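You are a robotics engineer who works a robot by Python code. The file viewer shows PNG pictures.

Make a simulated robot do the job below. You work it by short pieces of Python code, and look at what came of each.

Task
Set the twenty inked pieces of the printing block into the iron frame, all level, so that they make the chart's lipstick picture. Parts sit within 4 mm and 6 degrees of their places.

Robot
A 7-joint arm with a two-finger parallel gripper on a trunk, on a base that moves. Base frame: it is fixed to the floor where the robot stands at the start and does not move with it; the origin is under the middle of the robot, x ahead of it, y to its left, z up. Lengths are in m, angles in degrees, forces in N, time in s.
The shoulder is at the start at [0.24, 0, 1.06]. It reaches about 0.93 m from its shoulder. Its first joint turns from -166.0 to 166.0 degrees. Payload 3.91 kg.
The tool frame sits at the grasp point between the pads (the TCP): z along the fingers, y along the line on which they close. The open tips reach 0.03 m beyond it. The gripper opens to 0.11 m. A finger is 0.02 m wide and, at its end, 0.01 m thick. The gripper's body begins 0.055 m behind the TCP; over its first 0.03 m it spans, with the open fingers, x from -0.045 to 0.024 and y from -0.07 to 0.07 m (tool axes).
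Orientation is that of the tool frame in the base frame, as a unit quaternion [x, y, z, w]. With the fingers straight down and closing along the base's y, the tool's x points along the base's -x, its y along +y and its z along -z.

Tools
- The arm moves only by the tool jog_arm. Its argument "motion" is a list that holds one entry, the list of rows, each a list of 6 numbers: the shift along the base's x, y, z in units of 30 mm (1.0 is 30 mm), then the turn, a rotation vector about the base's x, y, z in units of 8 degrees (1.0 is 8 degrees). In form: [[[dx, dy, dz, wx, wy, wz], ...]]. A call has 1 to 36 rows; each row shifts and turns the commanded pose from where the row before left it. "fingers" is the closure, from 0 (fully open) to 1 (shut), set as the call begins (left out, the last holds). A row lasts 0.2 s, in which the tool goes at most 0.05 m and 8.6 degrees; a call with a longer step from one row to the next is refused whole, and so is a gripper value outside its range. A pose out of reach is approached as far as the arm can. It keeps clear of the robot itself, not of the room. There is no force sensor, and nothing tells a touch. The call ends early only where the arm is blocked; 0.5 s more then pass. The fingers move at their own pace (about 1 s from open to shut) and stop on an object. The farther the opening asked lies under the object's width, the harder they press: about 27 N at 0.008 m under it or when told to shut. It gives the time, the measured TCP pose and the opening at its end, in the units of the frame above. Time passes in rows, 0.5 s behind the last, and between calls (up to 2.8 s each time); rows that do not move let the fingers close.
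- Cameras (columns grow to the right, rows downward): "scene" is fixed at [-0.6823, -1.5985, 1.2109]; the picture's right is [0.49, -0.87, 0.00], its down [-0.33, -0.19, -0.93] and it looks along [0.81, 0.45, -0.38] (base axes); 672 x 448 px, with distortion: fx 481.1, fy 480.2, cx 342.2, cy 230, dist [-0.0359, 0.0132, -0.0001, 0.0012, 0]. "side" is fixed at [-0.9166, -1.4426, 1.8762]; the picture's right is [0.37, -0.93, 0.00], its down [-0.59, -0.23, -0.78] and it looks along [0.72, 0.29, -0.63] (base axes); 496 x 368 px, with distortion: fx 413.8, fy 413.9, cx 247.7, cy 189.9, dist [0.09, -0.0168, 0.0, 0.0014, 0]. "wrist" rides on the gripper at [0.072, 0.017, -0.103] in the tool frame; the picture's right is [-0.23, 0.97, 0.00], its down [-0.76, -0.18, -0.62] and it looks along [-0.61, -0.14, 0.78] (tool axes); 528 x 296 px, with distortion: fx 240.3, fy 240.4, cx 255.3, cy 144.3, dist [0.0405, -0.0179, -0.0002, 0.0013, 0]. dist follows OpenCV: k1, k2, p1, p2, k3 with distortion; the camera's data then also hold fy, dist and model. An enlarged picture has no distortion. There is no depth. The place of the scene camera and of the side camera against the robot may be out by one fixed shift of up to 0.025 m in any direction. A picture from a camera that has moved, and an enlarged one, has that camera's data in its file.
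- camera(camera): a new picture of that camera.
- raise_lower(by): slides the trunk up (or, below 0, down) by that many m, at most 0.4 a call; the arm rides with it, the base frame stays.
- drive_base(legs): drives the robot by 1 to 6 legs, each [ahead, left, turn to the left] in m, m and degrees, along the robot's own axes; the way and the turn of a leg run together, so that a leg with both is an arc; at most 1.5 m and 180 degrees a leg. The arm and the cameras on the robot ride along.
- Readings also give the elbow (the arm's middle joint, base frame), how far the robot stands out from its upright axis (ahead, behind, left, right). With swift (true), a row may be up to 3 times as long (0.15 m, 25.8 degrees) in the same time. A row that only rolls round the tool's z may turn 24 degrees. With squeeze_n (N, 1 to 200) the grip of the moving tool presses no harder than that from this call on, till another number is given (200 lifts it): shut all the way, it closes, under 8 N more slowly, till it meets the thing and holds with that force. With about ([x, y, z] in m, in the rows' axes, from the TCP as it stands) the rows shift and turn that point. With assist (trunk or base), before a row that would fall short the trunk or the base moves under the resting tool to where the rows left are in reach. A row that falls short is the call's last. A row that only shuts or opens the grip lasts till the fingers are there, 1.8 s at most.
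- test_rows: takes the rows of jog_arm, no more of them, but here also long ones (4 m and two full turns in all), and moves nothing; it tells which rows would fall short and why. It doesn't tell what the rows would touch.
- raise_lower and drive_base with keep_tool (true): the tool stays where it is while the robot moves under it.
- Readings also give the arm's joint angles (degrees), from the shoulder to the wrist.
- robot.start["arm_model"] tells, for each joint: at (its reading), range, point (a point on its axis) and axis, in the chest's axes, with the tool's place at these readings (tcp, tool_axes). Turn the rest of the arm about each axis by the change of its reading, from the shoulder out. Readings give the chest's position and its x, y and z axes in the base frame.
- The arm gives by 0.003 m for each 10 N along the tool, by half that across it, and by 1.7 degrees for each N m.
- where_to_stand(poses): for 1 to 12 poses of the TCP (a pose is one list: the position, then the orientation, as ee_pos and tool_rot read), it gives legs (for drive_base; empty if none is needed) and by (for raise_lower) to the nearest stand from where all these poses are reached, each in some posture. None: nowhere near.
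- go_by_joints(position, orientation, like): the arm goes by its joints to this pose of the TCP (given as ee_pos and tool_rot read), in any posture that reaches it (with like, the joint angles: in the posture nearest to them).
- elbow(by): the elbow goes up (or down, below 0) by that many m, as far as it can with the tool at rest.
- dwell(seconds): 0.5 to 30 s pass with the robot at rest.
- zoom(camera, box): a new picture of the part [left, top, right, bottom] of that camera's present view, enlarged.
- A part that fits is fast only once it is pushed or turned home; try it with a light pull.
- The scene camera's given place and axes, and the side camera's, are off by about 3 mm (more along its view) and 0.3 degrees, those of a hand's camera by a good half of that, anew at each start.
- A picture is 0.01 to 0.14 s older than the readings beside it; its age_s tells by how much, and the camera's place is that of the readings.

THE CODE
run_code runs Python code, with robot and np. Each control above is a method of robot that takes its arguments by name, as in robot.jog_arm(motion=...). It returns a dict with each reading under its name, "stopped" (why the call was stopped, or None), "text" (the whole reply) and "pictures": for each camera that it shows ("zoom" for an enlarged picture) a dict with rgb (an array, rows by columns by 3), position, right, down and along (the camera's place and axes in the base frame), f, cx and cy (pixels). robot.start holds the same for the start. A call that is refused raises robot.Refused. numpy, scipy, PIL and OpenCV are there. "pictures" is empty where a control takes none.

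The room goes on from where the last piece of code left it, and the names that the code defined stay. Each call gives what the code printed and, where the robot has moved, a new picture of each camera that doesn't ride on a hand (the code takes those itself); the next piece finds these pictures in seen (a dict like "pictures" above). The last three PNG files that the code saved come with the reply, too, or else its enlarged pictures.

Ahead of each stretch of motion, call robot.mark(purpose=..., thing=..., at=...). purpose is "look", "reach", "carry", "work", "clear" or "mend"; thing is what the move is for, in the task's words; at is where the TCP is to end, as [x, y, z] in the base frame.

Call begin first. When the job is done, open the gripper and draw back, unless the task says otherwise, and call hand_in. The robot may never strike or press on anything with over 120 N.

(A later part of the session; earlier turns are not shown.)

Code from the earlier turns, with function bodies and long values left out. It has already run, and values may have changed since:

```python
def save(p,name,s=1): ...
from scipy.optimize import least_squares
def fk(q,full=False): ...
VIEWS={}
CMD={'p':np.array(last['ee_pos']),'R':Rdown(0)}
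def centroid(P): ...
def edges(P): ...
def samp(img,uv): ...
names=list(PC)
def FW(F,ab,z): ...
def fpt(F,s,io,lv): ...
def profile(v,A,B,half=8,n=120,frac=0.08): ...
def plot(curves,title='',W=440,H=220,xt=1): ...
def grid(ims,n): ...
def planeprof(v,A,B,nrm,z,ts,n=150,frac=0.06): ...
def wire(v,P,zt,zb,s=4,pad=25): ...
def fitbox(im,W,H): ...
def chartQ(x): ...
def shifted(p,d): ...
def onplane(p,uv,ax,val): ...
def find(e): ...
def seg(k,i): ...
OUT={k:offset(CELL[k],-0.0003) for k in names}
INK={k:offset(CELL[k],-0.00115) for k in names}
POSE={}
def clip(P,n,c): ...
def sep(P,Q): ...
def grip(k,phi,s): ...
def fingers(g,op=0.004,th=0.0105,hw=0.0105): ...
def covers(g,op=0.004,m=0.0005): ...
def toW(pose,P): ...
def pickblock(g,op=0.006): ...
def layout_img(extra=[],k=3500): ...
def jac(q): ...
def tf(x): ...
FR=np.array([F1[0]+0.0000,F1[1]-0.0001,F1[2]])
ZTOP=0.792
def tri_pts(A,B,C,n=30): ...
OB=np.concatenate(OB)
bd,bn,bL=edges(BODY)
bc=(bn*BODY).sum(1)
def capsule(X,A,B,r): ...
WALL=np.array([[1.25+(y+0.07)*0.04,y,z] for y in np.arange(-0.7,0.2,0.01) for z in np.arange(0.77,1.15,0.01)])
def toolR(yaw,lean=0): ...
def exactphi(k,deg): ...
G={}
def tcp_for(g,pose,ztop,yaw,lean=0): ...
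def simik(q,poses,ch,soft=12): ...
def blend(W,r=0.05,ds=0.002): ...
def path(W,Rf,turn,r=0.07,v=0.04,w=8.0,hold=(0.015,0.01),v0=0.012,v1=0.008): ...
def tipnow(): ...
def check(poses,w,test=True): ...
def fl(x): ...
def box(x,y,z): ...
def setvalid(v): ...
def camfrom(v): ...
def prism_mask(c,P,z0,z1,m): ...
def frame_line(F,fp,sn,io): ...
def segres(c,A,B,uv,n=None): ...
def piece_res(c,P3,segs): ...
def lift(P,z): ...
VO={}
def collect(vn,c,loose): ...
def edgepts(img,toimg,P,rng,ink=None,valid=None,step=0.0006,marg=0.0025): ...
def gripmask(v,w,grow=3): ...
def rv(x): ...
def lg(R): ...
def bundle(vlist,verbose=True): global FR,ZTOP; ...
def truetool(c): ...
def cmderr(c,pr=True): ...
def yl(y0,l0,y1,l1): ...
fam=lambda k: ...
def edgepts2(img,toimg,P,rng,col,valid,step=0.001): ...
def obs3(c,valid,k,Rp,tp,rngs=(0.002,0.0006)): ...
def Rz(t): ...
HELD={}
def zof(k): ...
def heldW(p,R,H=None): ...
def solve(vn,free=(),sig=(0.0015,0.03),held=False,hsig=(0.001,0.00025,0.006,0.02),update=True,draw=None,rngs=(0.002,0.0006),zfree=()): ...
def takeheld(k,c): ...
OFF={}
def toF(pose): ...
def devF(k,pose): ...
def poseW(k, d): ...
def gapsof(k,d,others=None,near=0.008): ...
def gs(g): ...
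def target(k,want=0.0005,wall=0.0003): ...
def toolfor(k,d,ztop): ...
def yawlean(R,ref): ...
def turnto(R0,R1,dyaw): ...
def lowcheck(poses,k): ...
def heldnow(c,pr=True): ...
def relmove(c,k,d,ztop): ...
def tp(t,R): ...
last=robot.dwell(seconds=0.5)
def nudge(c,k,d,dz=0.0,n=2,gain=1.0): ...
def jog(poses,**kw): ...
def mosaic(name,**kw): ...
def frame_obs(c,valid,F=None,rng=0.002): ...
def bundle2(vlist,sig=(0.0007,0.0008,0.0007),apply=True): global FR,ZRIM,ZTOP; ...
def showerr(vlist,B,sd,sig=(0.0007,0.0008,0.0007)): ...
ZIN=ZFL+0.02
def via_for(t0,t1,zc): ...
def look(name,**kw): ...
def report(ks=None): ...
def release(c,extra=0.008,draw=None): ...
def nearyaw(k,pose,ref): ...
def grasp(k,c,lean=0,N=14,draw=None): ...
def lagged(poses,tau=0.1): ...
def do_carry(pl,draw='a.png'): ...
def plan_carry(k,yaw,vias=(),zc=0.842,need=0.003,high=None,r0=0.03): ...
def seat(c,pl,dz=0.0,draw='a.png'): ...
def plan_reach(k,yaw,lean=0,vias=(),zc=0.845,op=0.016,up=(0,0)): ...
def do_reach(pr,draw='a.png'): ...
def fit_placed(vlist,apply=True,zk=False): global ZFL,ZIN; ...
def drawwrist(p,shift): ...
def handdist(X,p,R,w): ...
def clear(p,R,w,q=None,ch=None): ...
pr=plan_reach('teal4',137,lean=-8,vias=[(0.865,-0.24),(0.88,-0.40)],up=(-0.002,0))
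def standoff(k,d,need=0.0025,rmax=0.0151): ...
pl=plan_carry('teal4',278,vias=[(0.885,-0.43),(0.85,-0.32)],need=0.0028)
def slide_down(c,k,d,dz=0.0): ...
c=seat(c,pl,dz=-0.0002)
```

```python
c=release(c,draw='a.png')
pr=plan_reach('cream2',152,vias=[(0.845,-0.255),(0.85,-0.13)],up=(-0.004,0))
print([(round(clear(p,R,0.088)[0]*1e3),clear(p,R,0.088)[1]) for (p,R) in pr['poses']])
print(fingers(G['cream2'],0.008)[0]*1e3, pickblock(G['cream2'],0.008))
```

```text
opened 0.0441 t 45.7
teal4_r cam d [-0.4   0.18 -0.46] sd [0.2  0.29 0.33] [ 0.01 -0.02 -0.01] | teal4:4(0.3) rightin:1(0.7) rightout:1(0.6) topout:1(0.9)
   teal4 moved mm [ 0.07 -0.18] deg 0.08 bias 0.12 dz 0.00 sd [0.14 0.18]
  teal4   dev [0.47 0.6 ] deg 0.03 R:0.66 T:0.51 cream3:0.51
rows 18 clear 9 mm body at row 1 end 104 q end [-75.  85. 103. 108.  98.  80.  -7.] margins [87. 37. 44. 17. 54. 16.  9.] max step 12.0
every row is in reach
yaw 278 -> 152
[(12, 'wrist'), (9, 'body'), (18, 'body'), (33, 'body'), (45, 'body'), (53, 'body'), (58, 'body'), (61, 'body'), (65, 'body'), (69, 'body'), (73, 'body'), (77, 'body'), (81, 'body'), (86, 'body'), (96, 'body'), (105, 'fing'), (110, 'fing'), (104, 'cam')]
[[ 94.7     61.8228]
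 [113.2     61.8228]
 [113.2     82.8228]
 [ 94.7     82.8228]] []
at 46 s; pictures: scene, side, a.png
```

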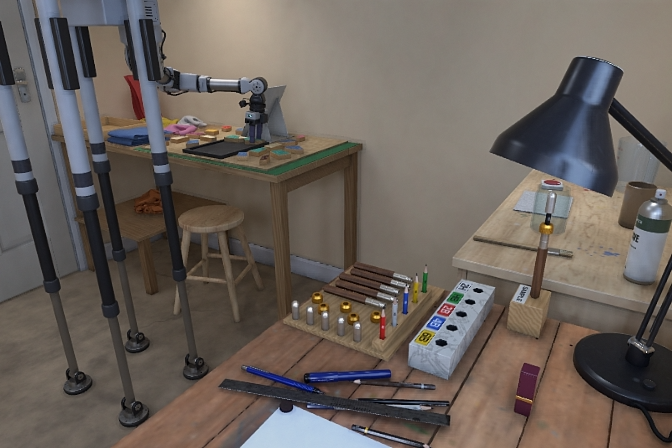

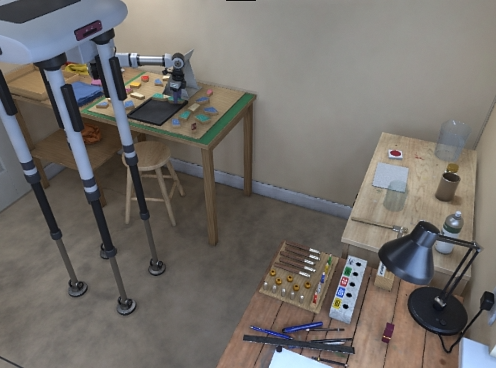

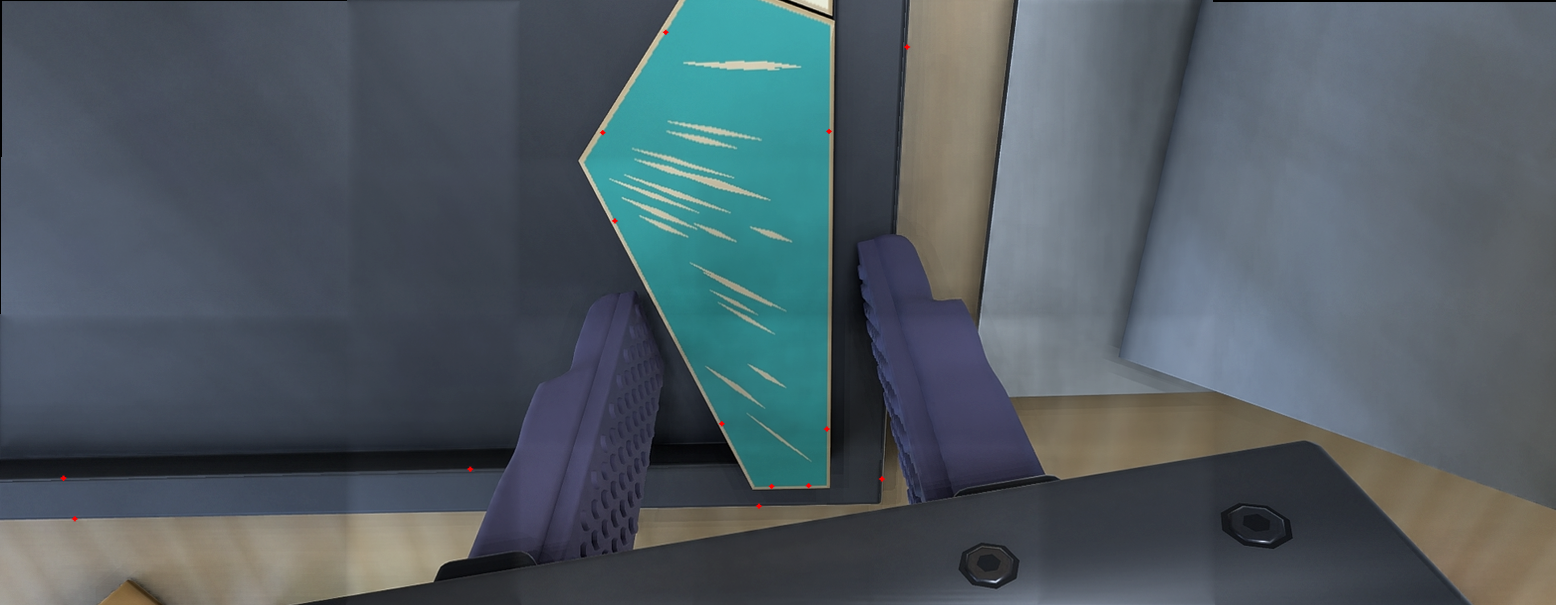

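```python
def tipcheck(poses,w,skip=0):
    """least height of the fingertips over any piece they pass above"""
    worst=(1,None);pp=[(CMD['p'],CMD['R'])]+poses
    for (pa,Ra),(pb,Rb) in zip(pp,pp[1:]):
        for t in(0.25,0.5,0.75,1):
            p=pa+(pb-pa)*t;R=rv(lg(Rb@Ra.T)*t)@Ra
            for s in(1,-1):
                X=np.array([[a,s*b,0.03] for a,b in[(-.01,w/2),(.01,w/2),(.01,w/2+.0105),(-.01,w/2+.0105)]])@R.T+p;zb=X[:,2].min()
                for j in names:
                    if zb-zof(j)<0.015 and j!=HELD.get('k'): worst=min(worst,(max(sep(X[:,:2],toW(POSE[j],OUT[j])),zb-zof(j)),j))
    return worst
def plan_reach(k,yaw,lean=0,vias=(),zc=0.835,op=0.016,up=(0,0)):
    g=G[k];yaw=nearyaw(k,POSE[k],yaw);t1=np.r_[toW(POSE[k],g['c']),ZTOP+0.020];t0=tipnow()
    W=[t0,np.r_[t0[:2]+up,zc-0.005]]+[np.r_[v_,zc] for v_ in vias]+[np.r_[t1[:2],zc],t1]
    poses=path(W,turnto(CMD['R'],toolR(yaw,lean),yaw-CMD['yaw']),np.hypot(yaw-CMD['yaw'],lean),r=[0.026]+[0.06]*len(vias)+[0.025],hold=(0.028,0.008),v1=0.006)
    cl,ok=check(poses,g['w']+op);tc=min(tipcheck(P_,w_) for P_ in(poses,lagged(poses)) for w_ in(last['gripper_width'],max(g['w']+op,last['gripper_width'])));print('yaw',round(CMD['yaw']),'->',round(yaw),'tips clear %.1f mm of %s'%(tc[0]*1e3,tc[1]))
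    return dict(k=k,poses=poses,yaw=yaw,lean=lean,op=op,ok=ok and cl>0.006 and tc[0]>0.0012,t1=t1)
pr=plan_reach('cream2',152,vias=[(0.845,-0.255),(0.85,-0.13)],up=(-0.002,0),zc=0.83)
c=do_reach(pr)
c=grasp('cream2',c,draw='b.png')
pl=plan_carry('cream2',-2,vias=[(0.86,-0.16)])
```

```text
rows 18 clear 11 mm body at row 1 end 104 q end [-74.  87. 104. 108.  97.  78.  -7.] margins [88. 36. 43. 18. 54. 17.  9.] max step 12.0
every row is in reach
yaw 278 -> 152 tips clear 3.6 mm of teal4
t 49.8 n 18 p [ 0.9093 -0.042   0.8411] err mm [0.2 0.8 1. ] deg [ 0.06 -0.25 -0.04] w 0.0878 q [-74.3, 88.1, 103.9, 108.2, 96.5, 77.2, -7.3] elb [0.6017, 0.1299, 1.1259] ch [0.3715, -0.2092, 1.151] None
cream2_h cam d [-0.32  0.29 -0.71] sd [0.3  0.33 0.27] [-0.01  0.03  0.  ] | yellow:3(0.3) purple:2(0.1) cream2:4(1.5) bottomin:1(0.2)
   cream2 moved mm [0.06 0.11] deg -0.08 bias 0.20 dz 0.00 sd [0.22 0.27]
tip true-cmd mm [-0.08  1.05  0.12] rot deg [ 0.06 -0.24 -0.02]
finger room 22.7 mm to purple
t 52.2 n 1 p [ 0.9098 -0.0438  0.8117] err mm [ 0.6 -0.6  0.4] deg [ 0.06 -0.25  0.04] w 0.0718 q [-73.6, 85.9, 106.6, 106.8, 99.1, 75.2, -7.5] elb [0.601, 0.1249, 1.1112] ch [0.3715, -0.2092, 1.1509] None
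width read 71.8, piece 72.1
cream2_g cam d [-0.49  0.06 -0.03] sd [0.29 0.34 0.33] [0.02 0.02 0.02] | yellow:3(0.3) purple:3(0.3) cream2:3(0.3)
   cream2 moved mm [-0.42 -0.23] deg 0.10 bias 0.13 dz 0.00 sd [0.29 0.27]
tip true-cmd mm [ 0.17 -0.47  0.22] rot deg [ 0.06 -0.27  0.11]
grip depth mm 8.58 grip centre off mm [-0.91 -0.4  -0.  ]
cream2 target [0.7 0.6] 0.00 R:0.43 teal4:0.66 | standoff [-3.1 -3.9] gap 3.2 LOW
rows 24 clear 49 mm fing at row 13 end 53 q end [-48.  88. 109. 117. 100.  74. 112.] margins [89. 32. 38. 24. 64. 37. 60.] max step 7.0
every row is in reach
held piece clear 3.2 mm of teal4
held piece clear 3.2 mm of teal4
fingers over []
at 52 s; pictures: scene, side, a.png, b.png
```

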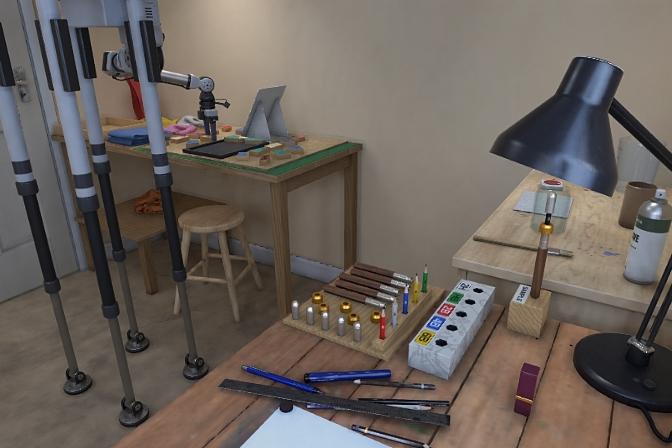

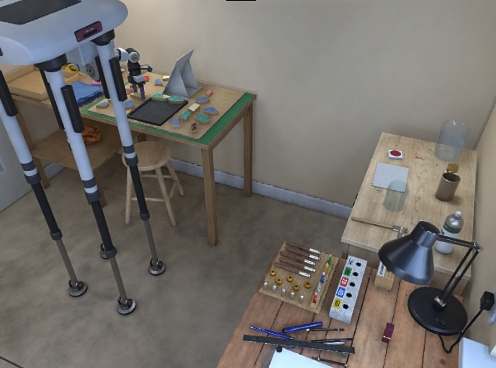

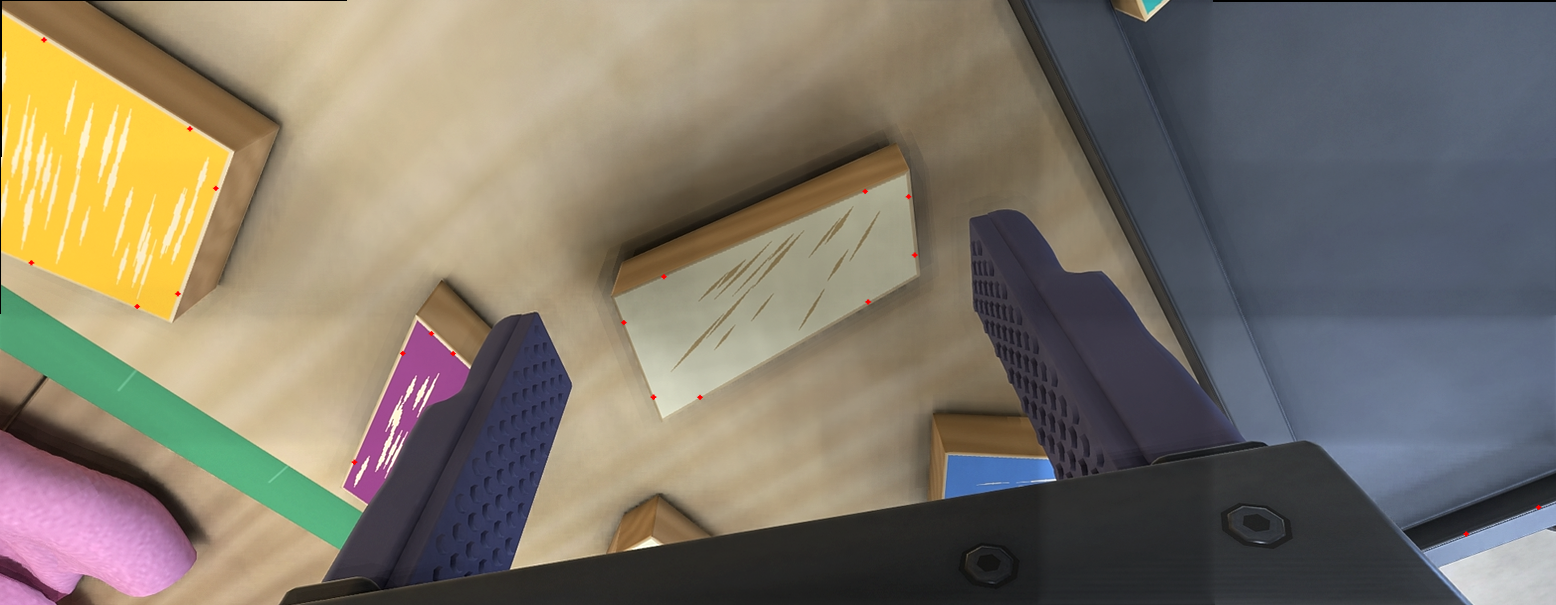

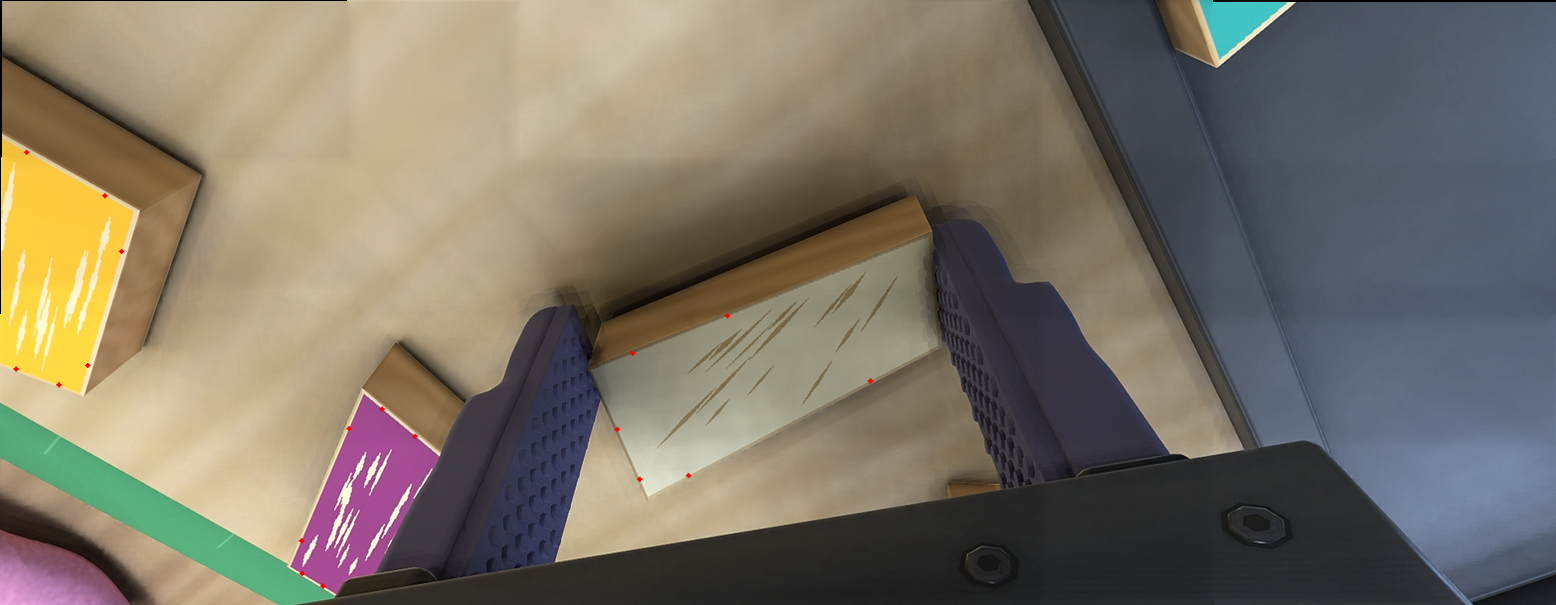

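```python
def carry_seat(pl,dz=-0.0003):
    c=do_carry(pl);d,h,tl=heldnow(c,False);k=pl['k'];g=gapsof(k,d,near=0.02)
    if pl['low'] and min(g.values())>0.0008 and np.abs(tl).max()<1.5 and len(VO[k+'_p']['h'])>=2: return seat(c,pl,dz,draw='b.png')
    print('NOT seated');return c
c=carry_seat(pl)
```

```text
t 57.6 n 24 p [ 0.8833 -0.2777  0.8211] err mm [0.1 1.  1. ] deg [0.18 0.01 0.09] w 0.0715 q [-47.9, 86.9, 108.5, 116.5, 101.2, 75.0, 111.7] elb [0.7381, 0.0366, 1.1251] ch [0.3706, -0.208, 1.155] None
cream2_p cam d [-0.13 -0.38 -0.81] sd [0.26 0.17 0.27] [-0.    0.03  0.02] | cream5:4(0.5) teal1:3(0.3) teal4:2(0.2) teal3:2(0.2) bL2:2(0.2) held:3(0.3) rightin:1(0.3) rightout:1(1.0)
  in-hand change mm [-0.05  0.03  0.04] deg [0.08 0.01 0.01] sd [0.19 0.19 0.24] bias 0.11
tip true-cmd mm [0.36 0.4  0.02] rot deg [ 0.15 -0.14  0.09]
  held cream2 dev a,b mm [-2.84 -2.98] deg 0.10 above seat mm 2.38 tilt [ 0.15 -0.22] gaps R:3.95 teal4:2.71
target [0.7 0.6] 0.00 R:0.43 teal4:0.66
move mm [ 3.41 -3.68 -2.65] deg [-0.15  0.22 -0.1 ]
t 58.5 n 3 p [ 0.8873 -0.2823  0.8178] err mm [0.6 0.  0.3] deg [0.11 0.02 0.19] w 0.0715 q [-47.2, 86.6, 108.4, 115.3, 100.7, 74.9, 112.2] elb [0.7387, 0.0326, 1.1219] ch [0.3706, -0.2079, 1.1551] None
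cream2_s cam d [ 0.08  0.36 -0.62] sd [0.2  0.17 0.18] [-0.02  0.03 -0.02] | cream3:1(0.2) cream5:4(0.4) teal1:2(0.3) teal4:2(0.1) teal3:4(0.3) bL2:2(0.2) held:3(0.3) rightin:1(0.8) rightout:1(0.2)
  in-hand change mm [-0.01 -0.02  0.03] deg [ 0.06  0.01 -0.  ] sd [0.19 0.19 0.24] bias 0.09
   teal4 moved mm [ 0.04 -0.22] deg 0.06 bias 0.02 dz 0.00 sd [0.21 0.18]
tip true-cmd mm [ 0.73  0.69 -0.04] rot deg [0.02 0.06 0.16]
  held cream2 dev a,b mm [0.36 0.97] deg 0.07 above seat mm -0.36 tilt [-0.12  0.14] gaps R:0.76 teal4:0.17
at 59 s; pictures: scene, side, a.png, b.png
```

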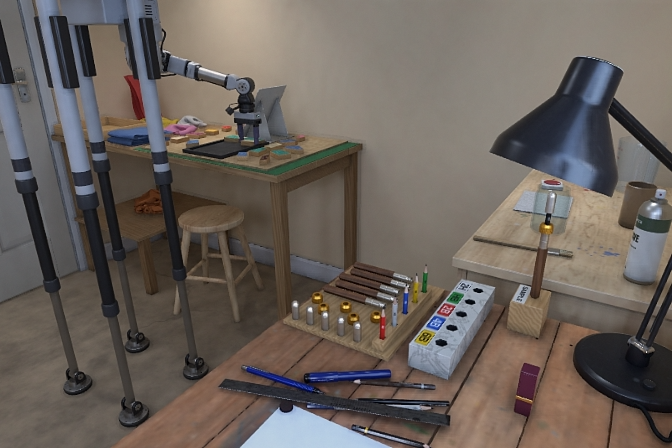

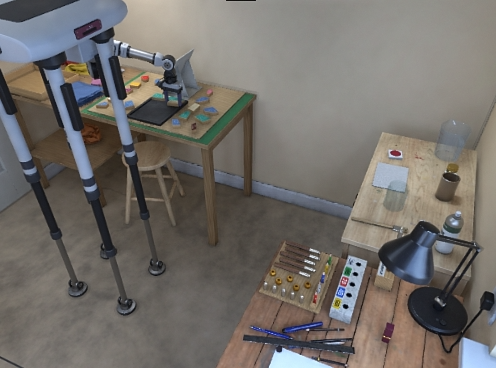

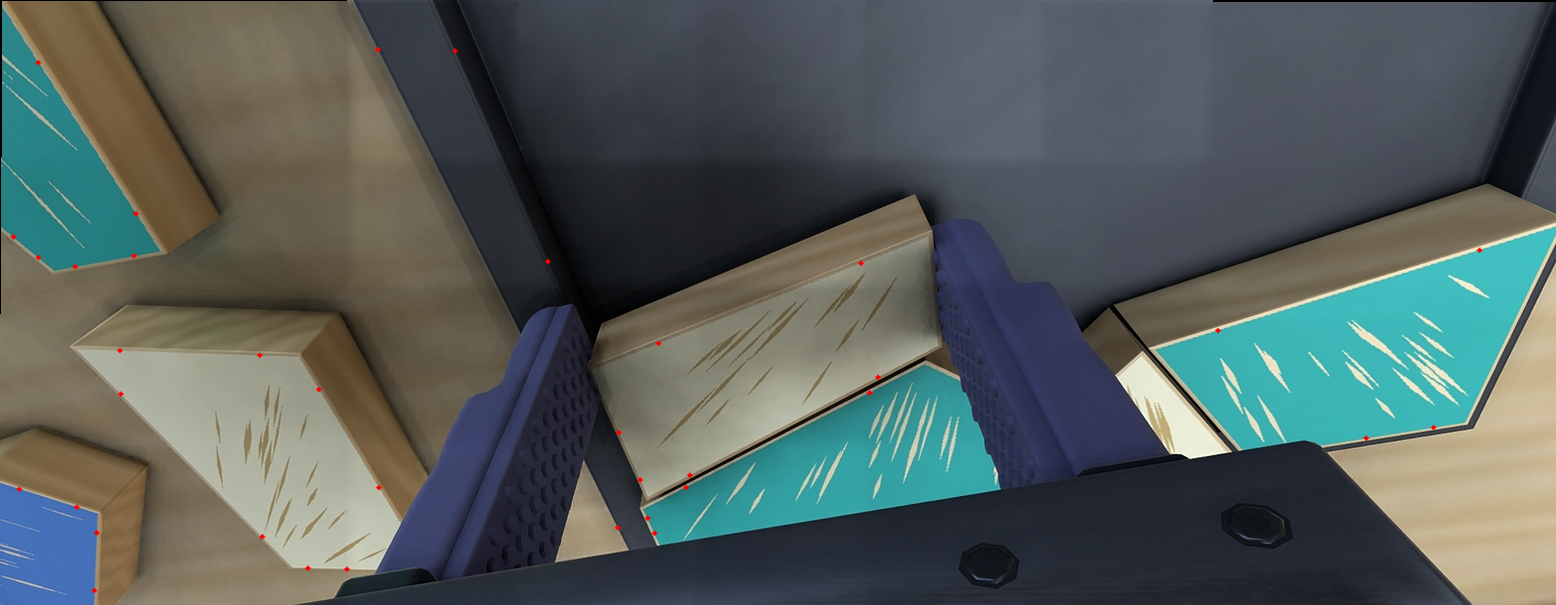

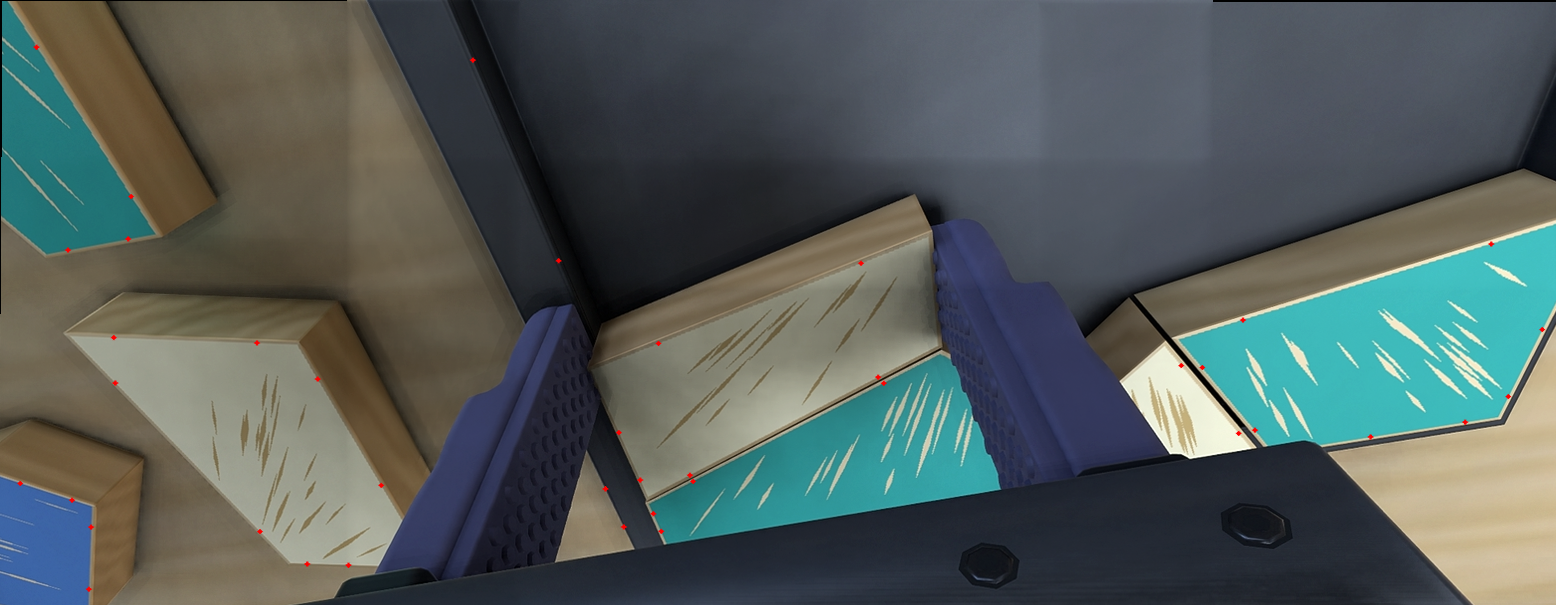

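```python
c=release(c)
pr=plan_reach('cream5',72)
if pr['ok']:
    c=do_reach(pr)
    c=grasp('cream5',c,draw='b.png')
    pl=plan_carry('cream5',-2,vias=[(0.865,-0.28)])
```

```text
opened 0.0796 t 59.3
cream2_r cam d [ 0.07  0.25 -0.6 ] sd [0.21 0.16 0.17] [0.   0.02 0.01] | cream2:4(1.3) cream5:4(0.3) teal1:2(0.2) teal4:2(0.0) teal3:4(0.2) bL2:2(0.2) rightin:1(0.9) rightout:1(0.9)
   cream2 moved mm [-0.37  0.3 ] deg -0.13 bias 0.16 dz 0.00 sd [0.16 0.11]
  cream2  dev [0.07 0.6 ] deg -0.06 R:1.03 teal4:0.34
rows 12 clear 49 mm wrist at row 0 end 78 q end [-30.  83. 101. 108. 100.  81.  29.] margins [116.  35.  40.  30.  64.  33.  60.] max step 9.0
every row is in reach
yaw -2 -> 72 tips clear 3.0 mm of cream2
t 62.1 n 12 p [ 0.8982 -0.4011  0.8393] err mm [-0.5 -0.5 -0.8] deg [-0.19 -0.14  0.14] w 0.0887 q [-30.2, 82.9, 101.6, 107.7, 100.4, 81.0, 28.7] elb [0.7964, -0.0592, 1.1049] ch [0.3708, -0.2084, 1.1579] None
cream5_h cam d [0.   0.3  0.01] sd [0.27 0.26 0.26] [ 0.01 -0.01  0.05] | pink:5(0.4) bR2:5(1.5) cream5:4(0.3) teal1:3(0.3)
   cream5 moved mm [-0.34  0.1 ] deg -0.05 bias -0.00 dz 0.00 sd [0.21 0.2 ]
tip true-cmd mm [-0.25 -0.3  -0.55] rot deg [-0.17 -0.15  0.13]
finger room 2.9 mm to teal1
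t 64.6 n 1 p [ 0.8985 -0.4006  0.8117] err mm [ 0.  -0.3  0.4] deg [-0.28 -0.2   0.1 ] w 0.0718 q [-30.0, 81.9, 103.4, 106.7, 101.8, 79.4, 29.1] elb [0.7959, -0.0597, 1.0869] ch [0.371, -0.2083, 1.1484] None
width read 71.8, piece 72.8
cream5_g cam d [ 0.2   0.09 -0.12] sd [0.28 0.26 0.23] [-0.01 -0.   -0.02] | bR2:3(1.3) cream5:3(0.2) teal1:4(0.3)
   cream5 moved mm [ 0.54 -0.2 ] deg 0.05 bias -0.01 dz -0.00 sd [0.25 0.22]
tip true-cmd mm [0.53 0.07 0.33] rot deg [-0.24 -0.15  0.09]
grip depth mm 8.47 grip centre off mm [ 0.43 -0.02  0.  ]
cream5 target [-0.66  0.31] -0.03 L:0.45 cream3:1.42 teal3:0.49 | standoff [ 3.1 -2.6] gap 3.5 LOW
rows 14 clear 56 mm body at row 13 end 56 q end [-63.  89. 109. 117. 100.  74. 127.] margins [100.  32.  38.  25.  64.  32.  45.] max step 12.0
every row is in reach
held piece clear 3.5 mm of rim
held piece clear 3.5 mm of rim
fingers over []
at 65 s; pictures: scene, side, a.png, b.png
```

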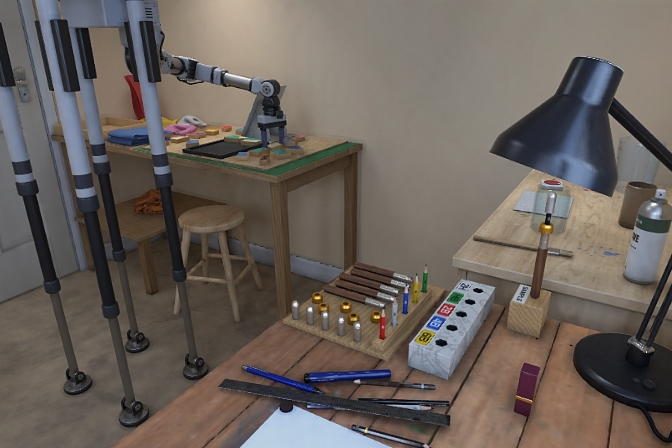

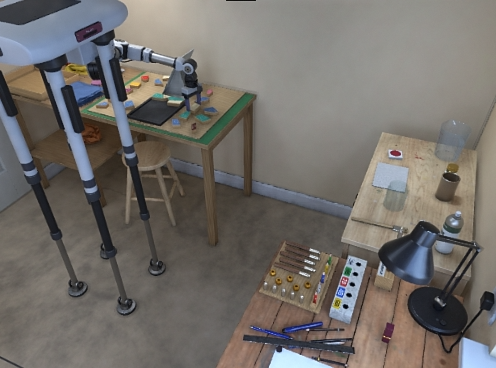

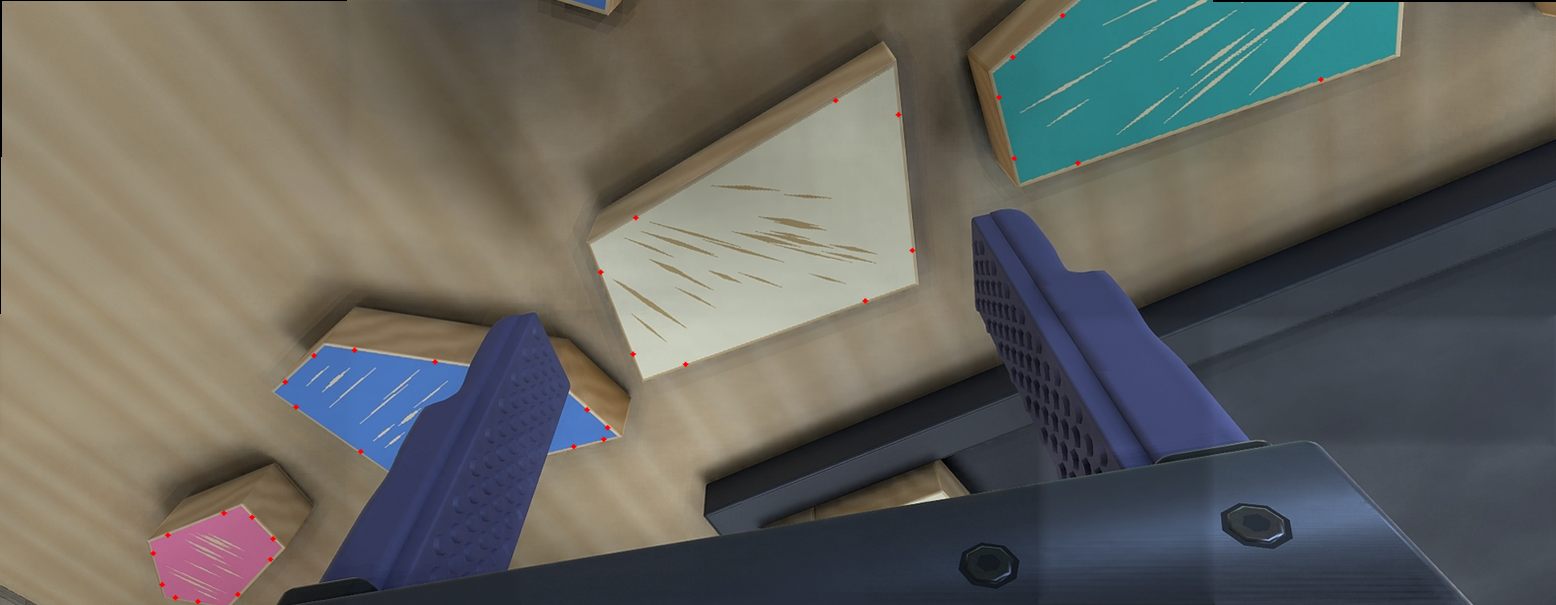

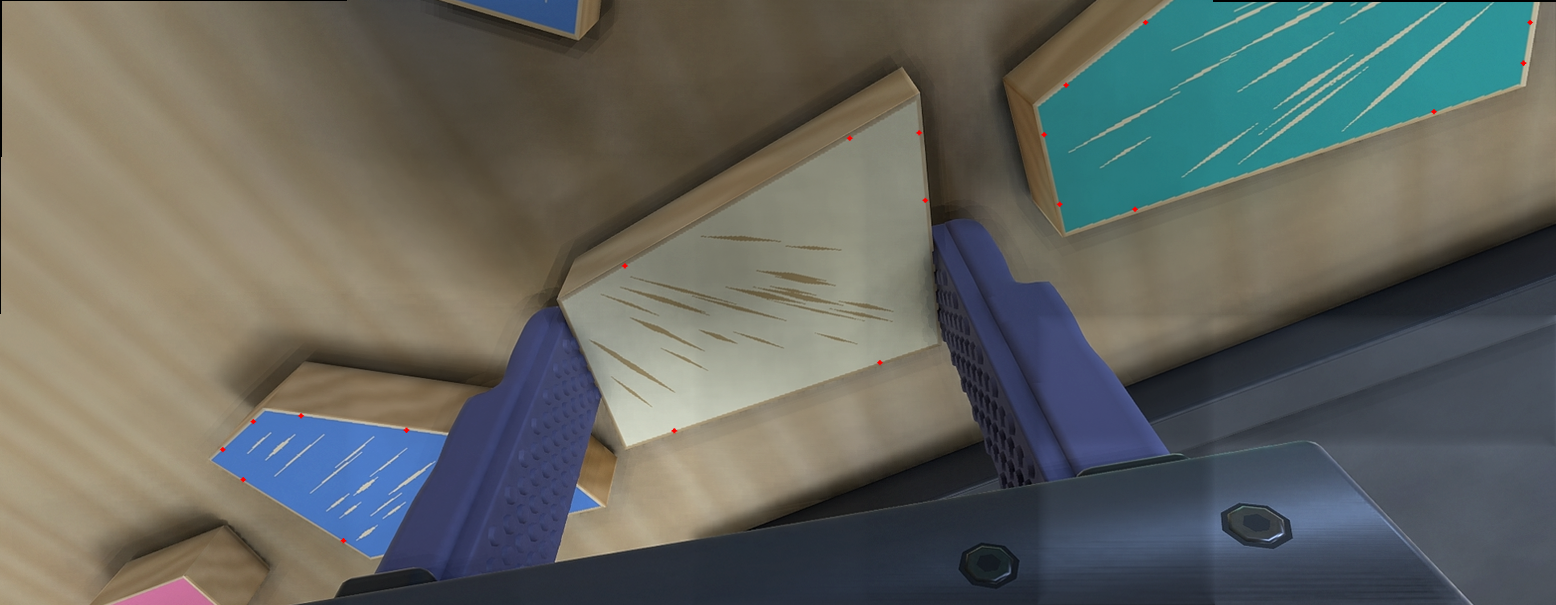

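```python
for k in names:
    if abs(OFF[k][0])>0.0006: OFF[k][0]=np.sign(OFF[k][0])*0.0009
def target(k,want=0.0005,wall=0.0001):
    d0=np.r_[OFF[k],0];keys=list(gapsof(k,d0,near=0.004));oth=[j for j in keys if len(j)>1]
    def f(x):
        g=gapsof(k,d0+x*[1e-3,1e-3,0.01],oth,None);return np.r_[x*[0.25,0.25,0.35],[min(0,g[j]-(wall if len(j)==1 else want))*1e3 for j in keys]]
    return d0+least_squares(f,np.zeros(3)).x*[1e-3,1e-3,0.01]
c=carry_seat(pl)
```

```text
t 68.0 n 14 p [ 0.8867 -0.1673  0.8213] err mm [ 1.9 -0.4  1.1] deg [ 0.1  -0.19 -0.03] w 0.0718 q [-63.1, 89.0, 108.9, 117.2, 99.6, 73.6, 126.7] elb [0.6638, 0.0965, 1.1323] ch [0.3702, -0.2076, 1.1491] None
cream5_p cam d [-0.63 -0.08 -0.67] sd [0.25 0.19 0.18] [0.04 0.05 0.02] | cream3:3(0.1) cream2:4(0.7) teal4:2(0.4) teal3:3(0.4) held:3(0.2) rightin:1(0.3) rightout:1(0.3) leftout:1(0.2)
  in-hand change mm [-0.04  0.04 -0.01] deg [-0.02  0.04  0.02] sd [0.12 0.14 0.24] bias -0.02
tip true-cmd mm [ 1.04 -0.45  0.19] rot deg [ 0.02 -0.14 -0.05]
  held cream5 dev a,b mm [ 2.77 -1.19] deg -0.06 above seat mm 2.47 tilt [ 0.06 -0.12] gaps L:3.86 cream3:2.60 teal3:2.66
target [-0.87  0.37] -0.02 L:0.24 cream3:1.56 teal3:0.49
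move mm [ 1.69  3.57 -2.78] deg [-0.06  0.12  0.04]
t 68.8 n 3 p [ 0.8873 -0.1629  0.818 ] err mm [0.7 0.4 0.6] deg [ 0.16 -0.31 -0.08] w 0.0718 q [-63.3, 89.0, 109.2, 116.8, 99.7, 73.3, 127.3] elb [0.6626, 0.0966, 1.1306] ch [0.3702, -0.2077, 1.1491] None
cream5_s cam d [ 0.02 -0.43 -0.11] sd [0.25 0.19 0.18] [ 0.04  0.   -0.01] | cream3:3(0.2) cream2:4(0.9) teal4:1(0.2) teal3:3(0.3) held:3(0.2) rightin:1(0.3) rightout:1(0.3) leftout:1(0.2)
  in-hand change mm [ 0.01  0.01 -0.01] deg [-0.02  0.04  0.01] sd [0.12 0.14 0.24] bias -0.02
   teal3 moved mm [-0.03  0.03] deg -0.04 bias -0.03 dz -0.00 sd [0.21 0.12]
tip true-cmd mm [ 0.65 -0.57  0.44] rot deg [ 0.06 -0.23 -0.07]
  held cream5 dev a,b mm [-0.73 -0.02] deg -0.02 above seat mm -0.06 tilt [ 0.07 -0.08] gaps L:0.39 cream3:1.58 teal3:0.85
at 69 s; pictures: scene, side, a.png, b.png
```

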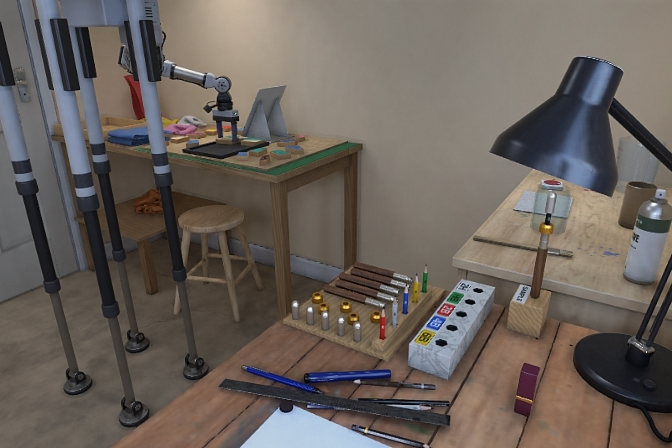

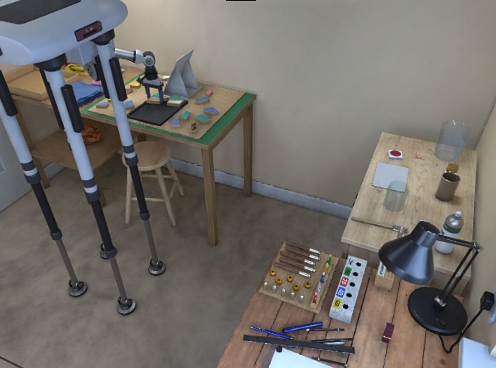

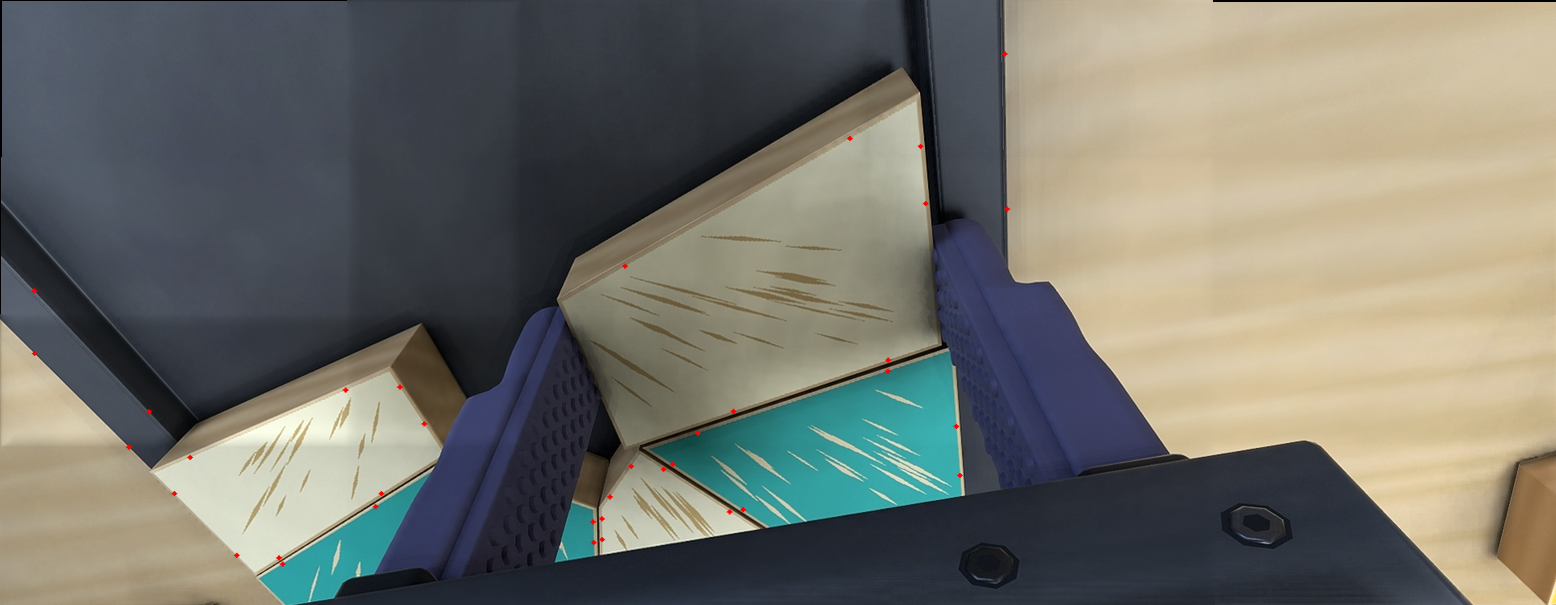

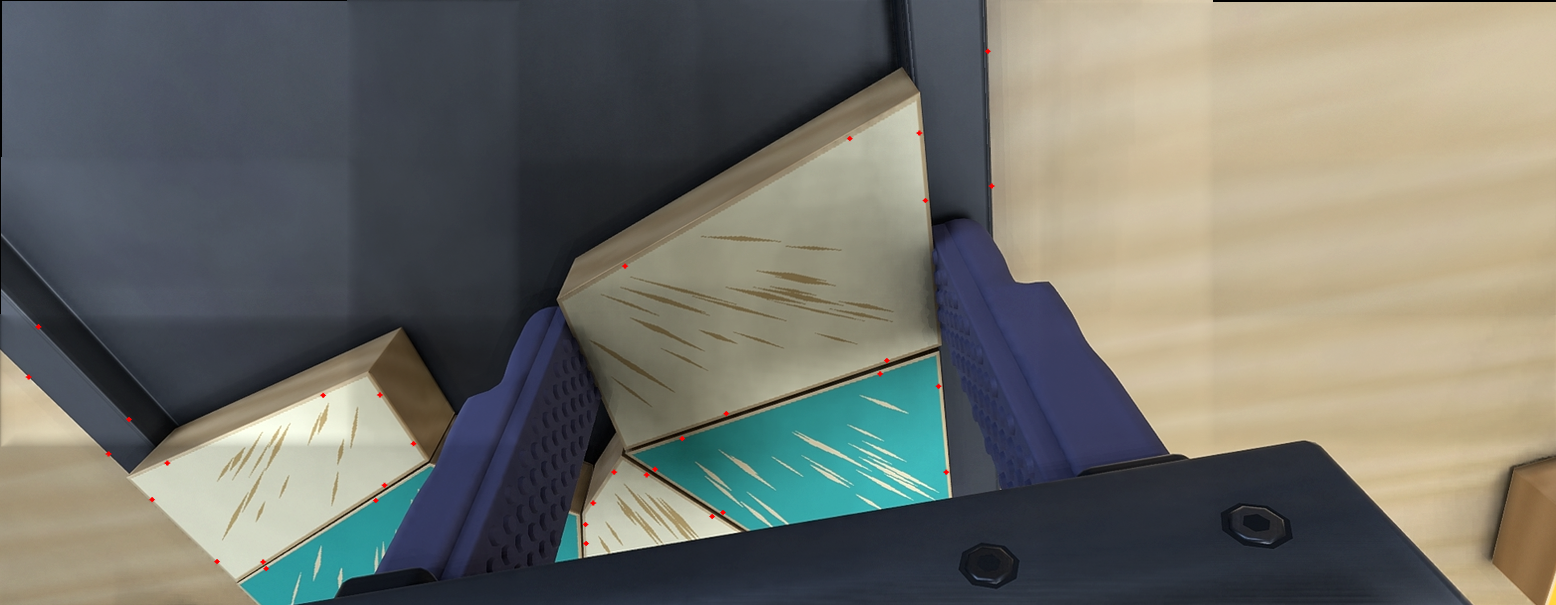

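```python
c=release(c)
G['cream4']=grip('cream4',exactphi('cream4',0),0.009);G['cream4']['D']=0.0073;g=G['cream4'];print(g['T'],np.array(g['I'])*1e3,g['w'],covers(g),pickblock(g,0.008))
print(clear(*tcp_for(g,POSE['cream4'],ZTOP,20,9),g['w']+0.016))
pr=plan_reach('cream4',20,lean=9,vias=[(0.93,-0.075)])
if pr['ok']: c=do_reach(pr)
```

```text
opened 0.0809 t 69.6
cream5_r cam d [-0.08 -0.93 -0.06] sd [0.24 0.19 0.18] [ 0.05  0.   -0.04] | cream3:3(0.2) cream2:4(1.0) cream5:4(0.4) teal4:2(0.3) teal3:3(0.3) rightin:1(0.2) rightout:1(0.4) leftout:1(0.1)
   cream5 moved mm [-0.21  0.08] deg 0.03 bias -0.07 dz -0.00 sd [0.17 0.1 ]
  cream5  dev [-0.8  -0.23] deg 0.01 L:0.33 cream3:1.73 teal3:1.01
['vertex', 'flat'] [[12.4343 12.4343]
 [-0.5    18.2036]] 0.07251679769065025 ['pink', 'teal1', 'yellow'] []
(np.float64(0.020694732232923143), 'wall')
rows 13 clear 20 mm wall at row 12 end 20 q end [-29.  84.  99.  38.  91.  72. 150.] margins [96. 31. 40. 30. 67. 39. 22.] max step 11.0
every row is in reach
yaw -2 -> 20 tips clear 3.6 mm of cream5
t 72.7 n 13 p [ 1.1863 -0.0779  0.8401] err mm [0.3 1.3 0.4] deg [-0.19  0.12 -0.18] w 0.0886 q [-28.5, 84.1, 99.8, 37.5, 90.2, 71.5, 150.1] elb [0.803, -0.0667, 1.1065] ch [0.3702, -0.2077, 1.1488] None
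cream4_h cam d [ 0.51 -0.2  -0.02] sd [0.37 0.4  0.4 ] [-0.01 -0.02 -0.02] | cream4:2(0.3) red:2(0.1)
   cream4 moved mm [-0.31  0.17] deg 0.11 bias 0.01 dz -0.00 sd [0.43 0.34]
tip true-cmd mm [0.89 0.81 0.25] rot deg [-0.19  0.06 -0.17]
at 73 s; pictures: scene, side, a.png
```

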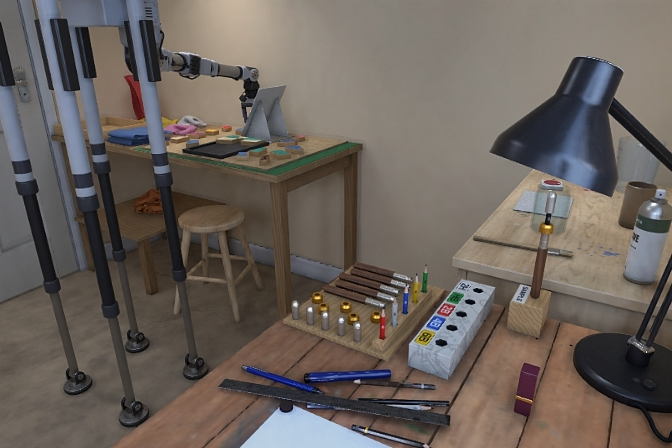

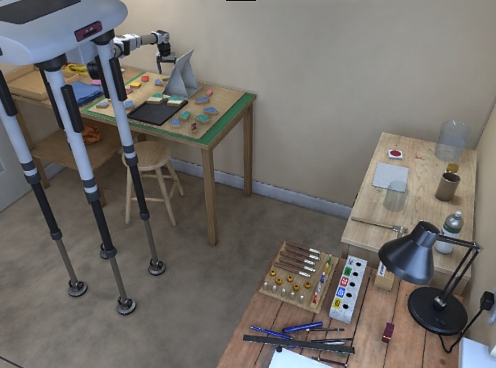

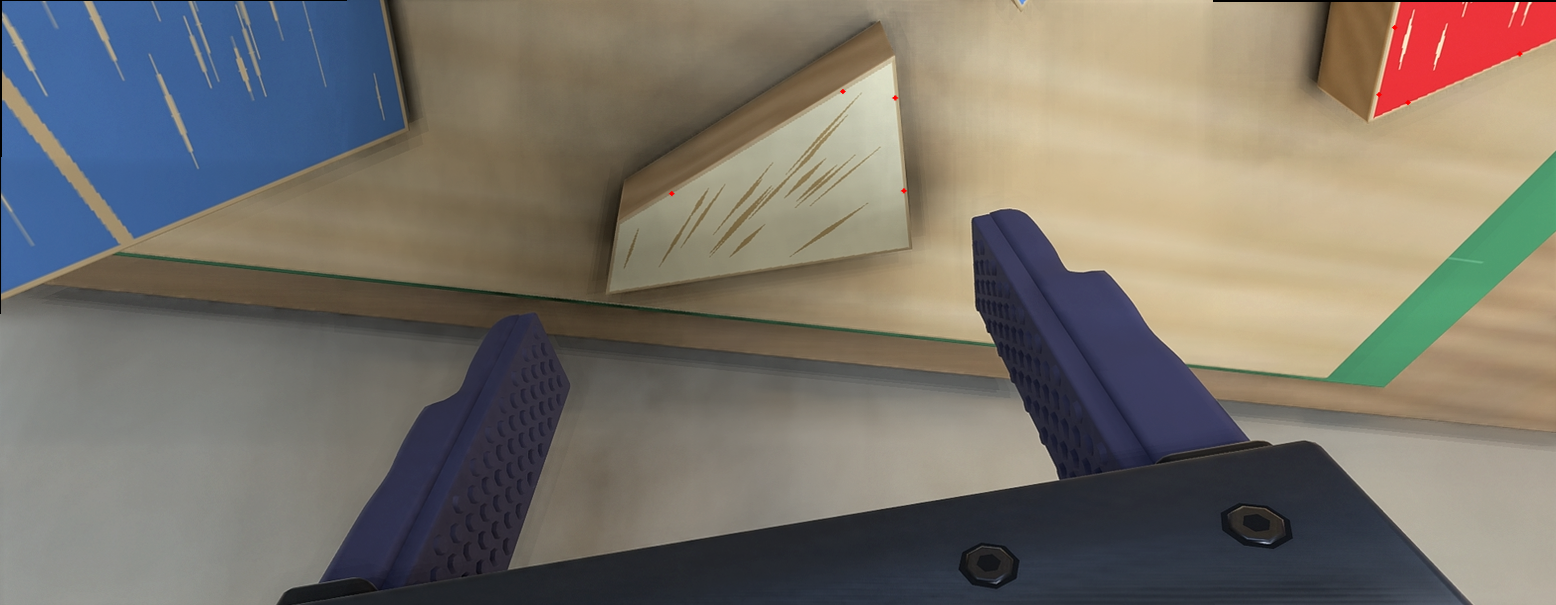

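```python
_e2=edgepts2
def edgepts2(img,toimg,P,rng,col,valid,step=0.001):
    c=centroid(P);wv=np.random.RandomState(0).dirichlet(np.ones(len(P))*0.6,300);uv=toimg(c+0.85*(wv@P-c));ok=samp(valid,uv)>0.99
    if ok.sum()>20:
        m=np.median(np.log(samp(img,uv[ok])+12),0);dl=(m-m.mean())-(col[0]-col[0].mean())
        if np.linalg.norm(dl)<(0.1 if np.ptp(col[0])<0.2 else 0.25): col=col+dl
    return _e2(img,toimg,P,rng,col,valid,step)
c=solve('cream4_h',free=['cream4'],draw='a.png')
P=toW(POSE['cream4'],INK['cream4']);d_,n_,L_=edges(P);c['valid']=VIEWS['cream4_h']['valid'];ts=np.arange(-0.002,0.003,0.00005)
save(grid([plot([(ts*1e3,planeprof(c,P[i],P[(i+1)%4],n_[i],ZTOP,ts,frac=0.2)[...,j].mean(0)) for j in range(3)],str(i),xt=0.5) for i in range(4)],2),'b.png',1.5)
```

```text
cream4_h cam d [ 0.57 -0.04 -0.34] sd [0.37 0.38 0.36] [ 0.01 -0.02 -0.03] | cream4:4(0.8) red:2(0.2)
   cream4 moved mm [-0.02  0.08] deg -0.06 bias 0.08 dz 0.00 sd [0.38 0.34]
at 73 s; pictures: a.png, b.png
```

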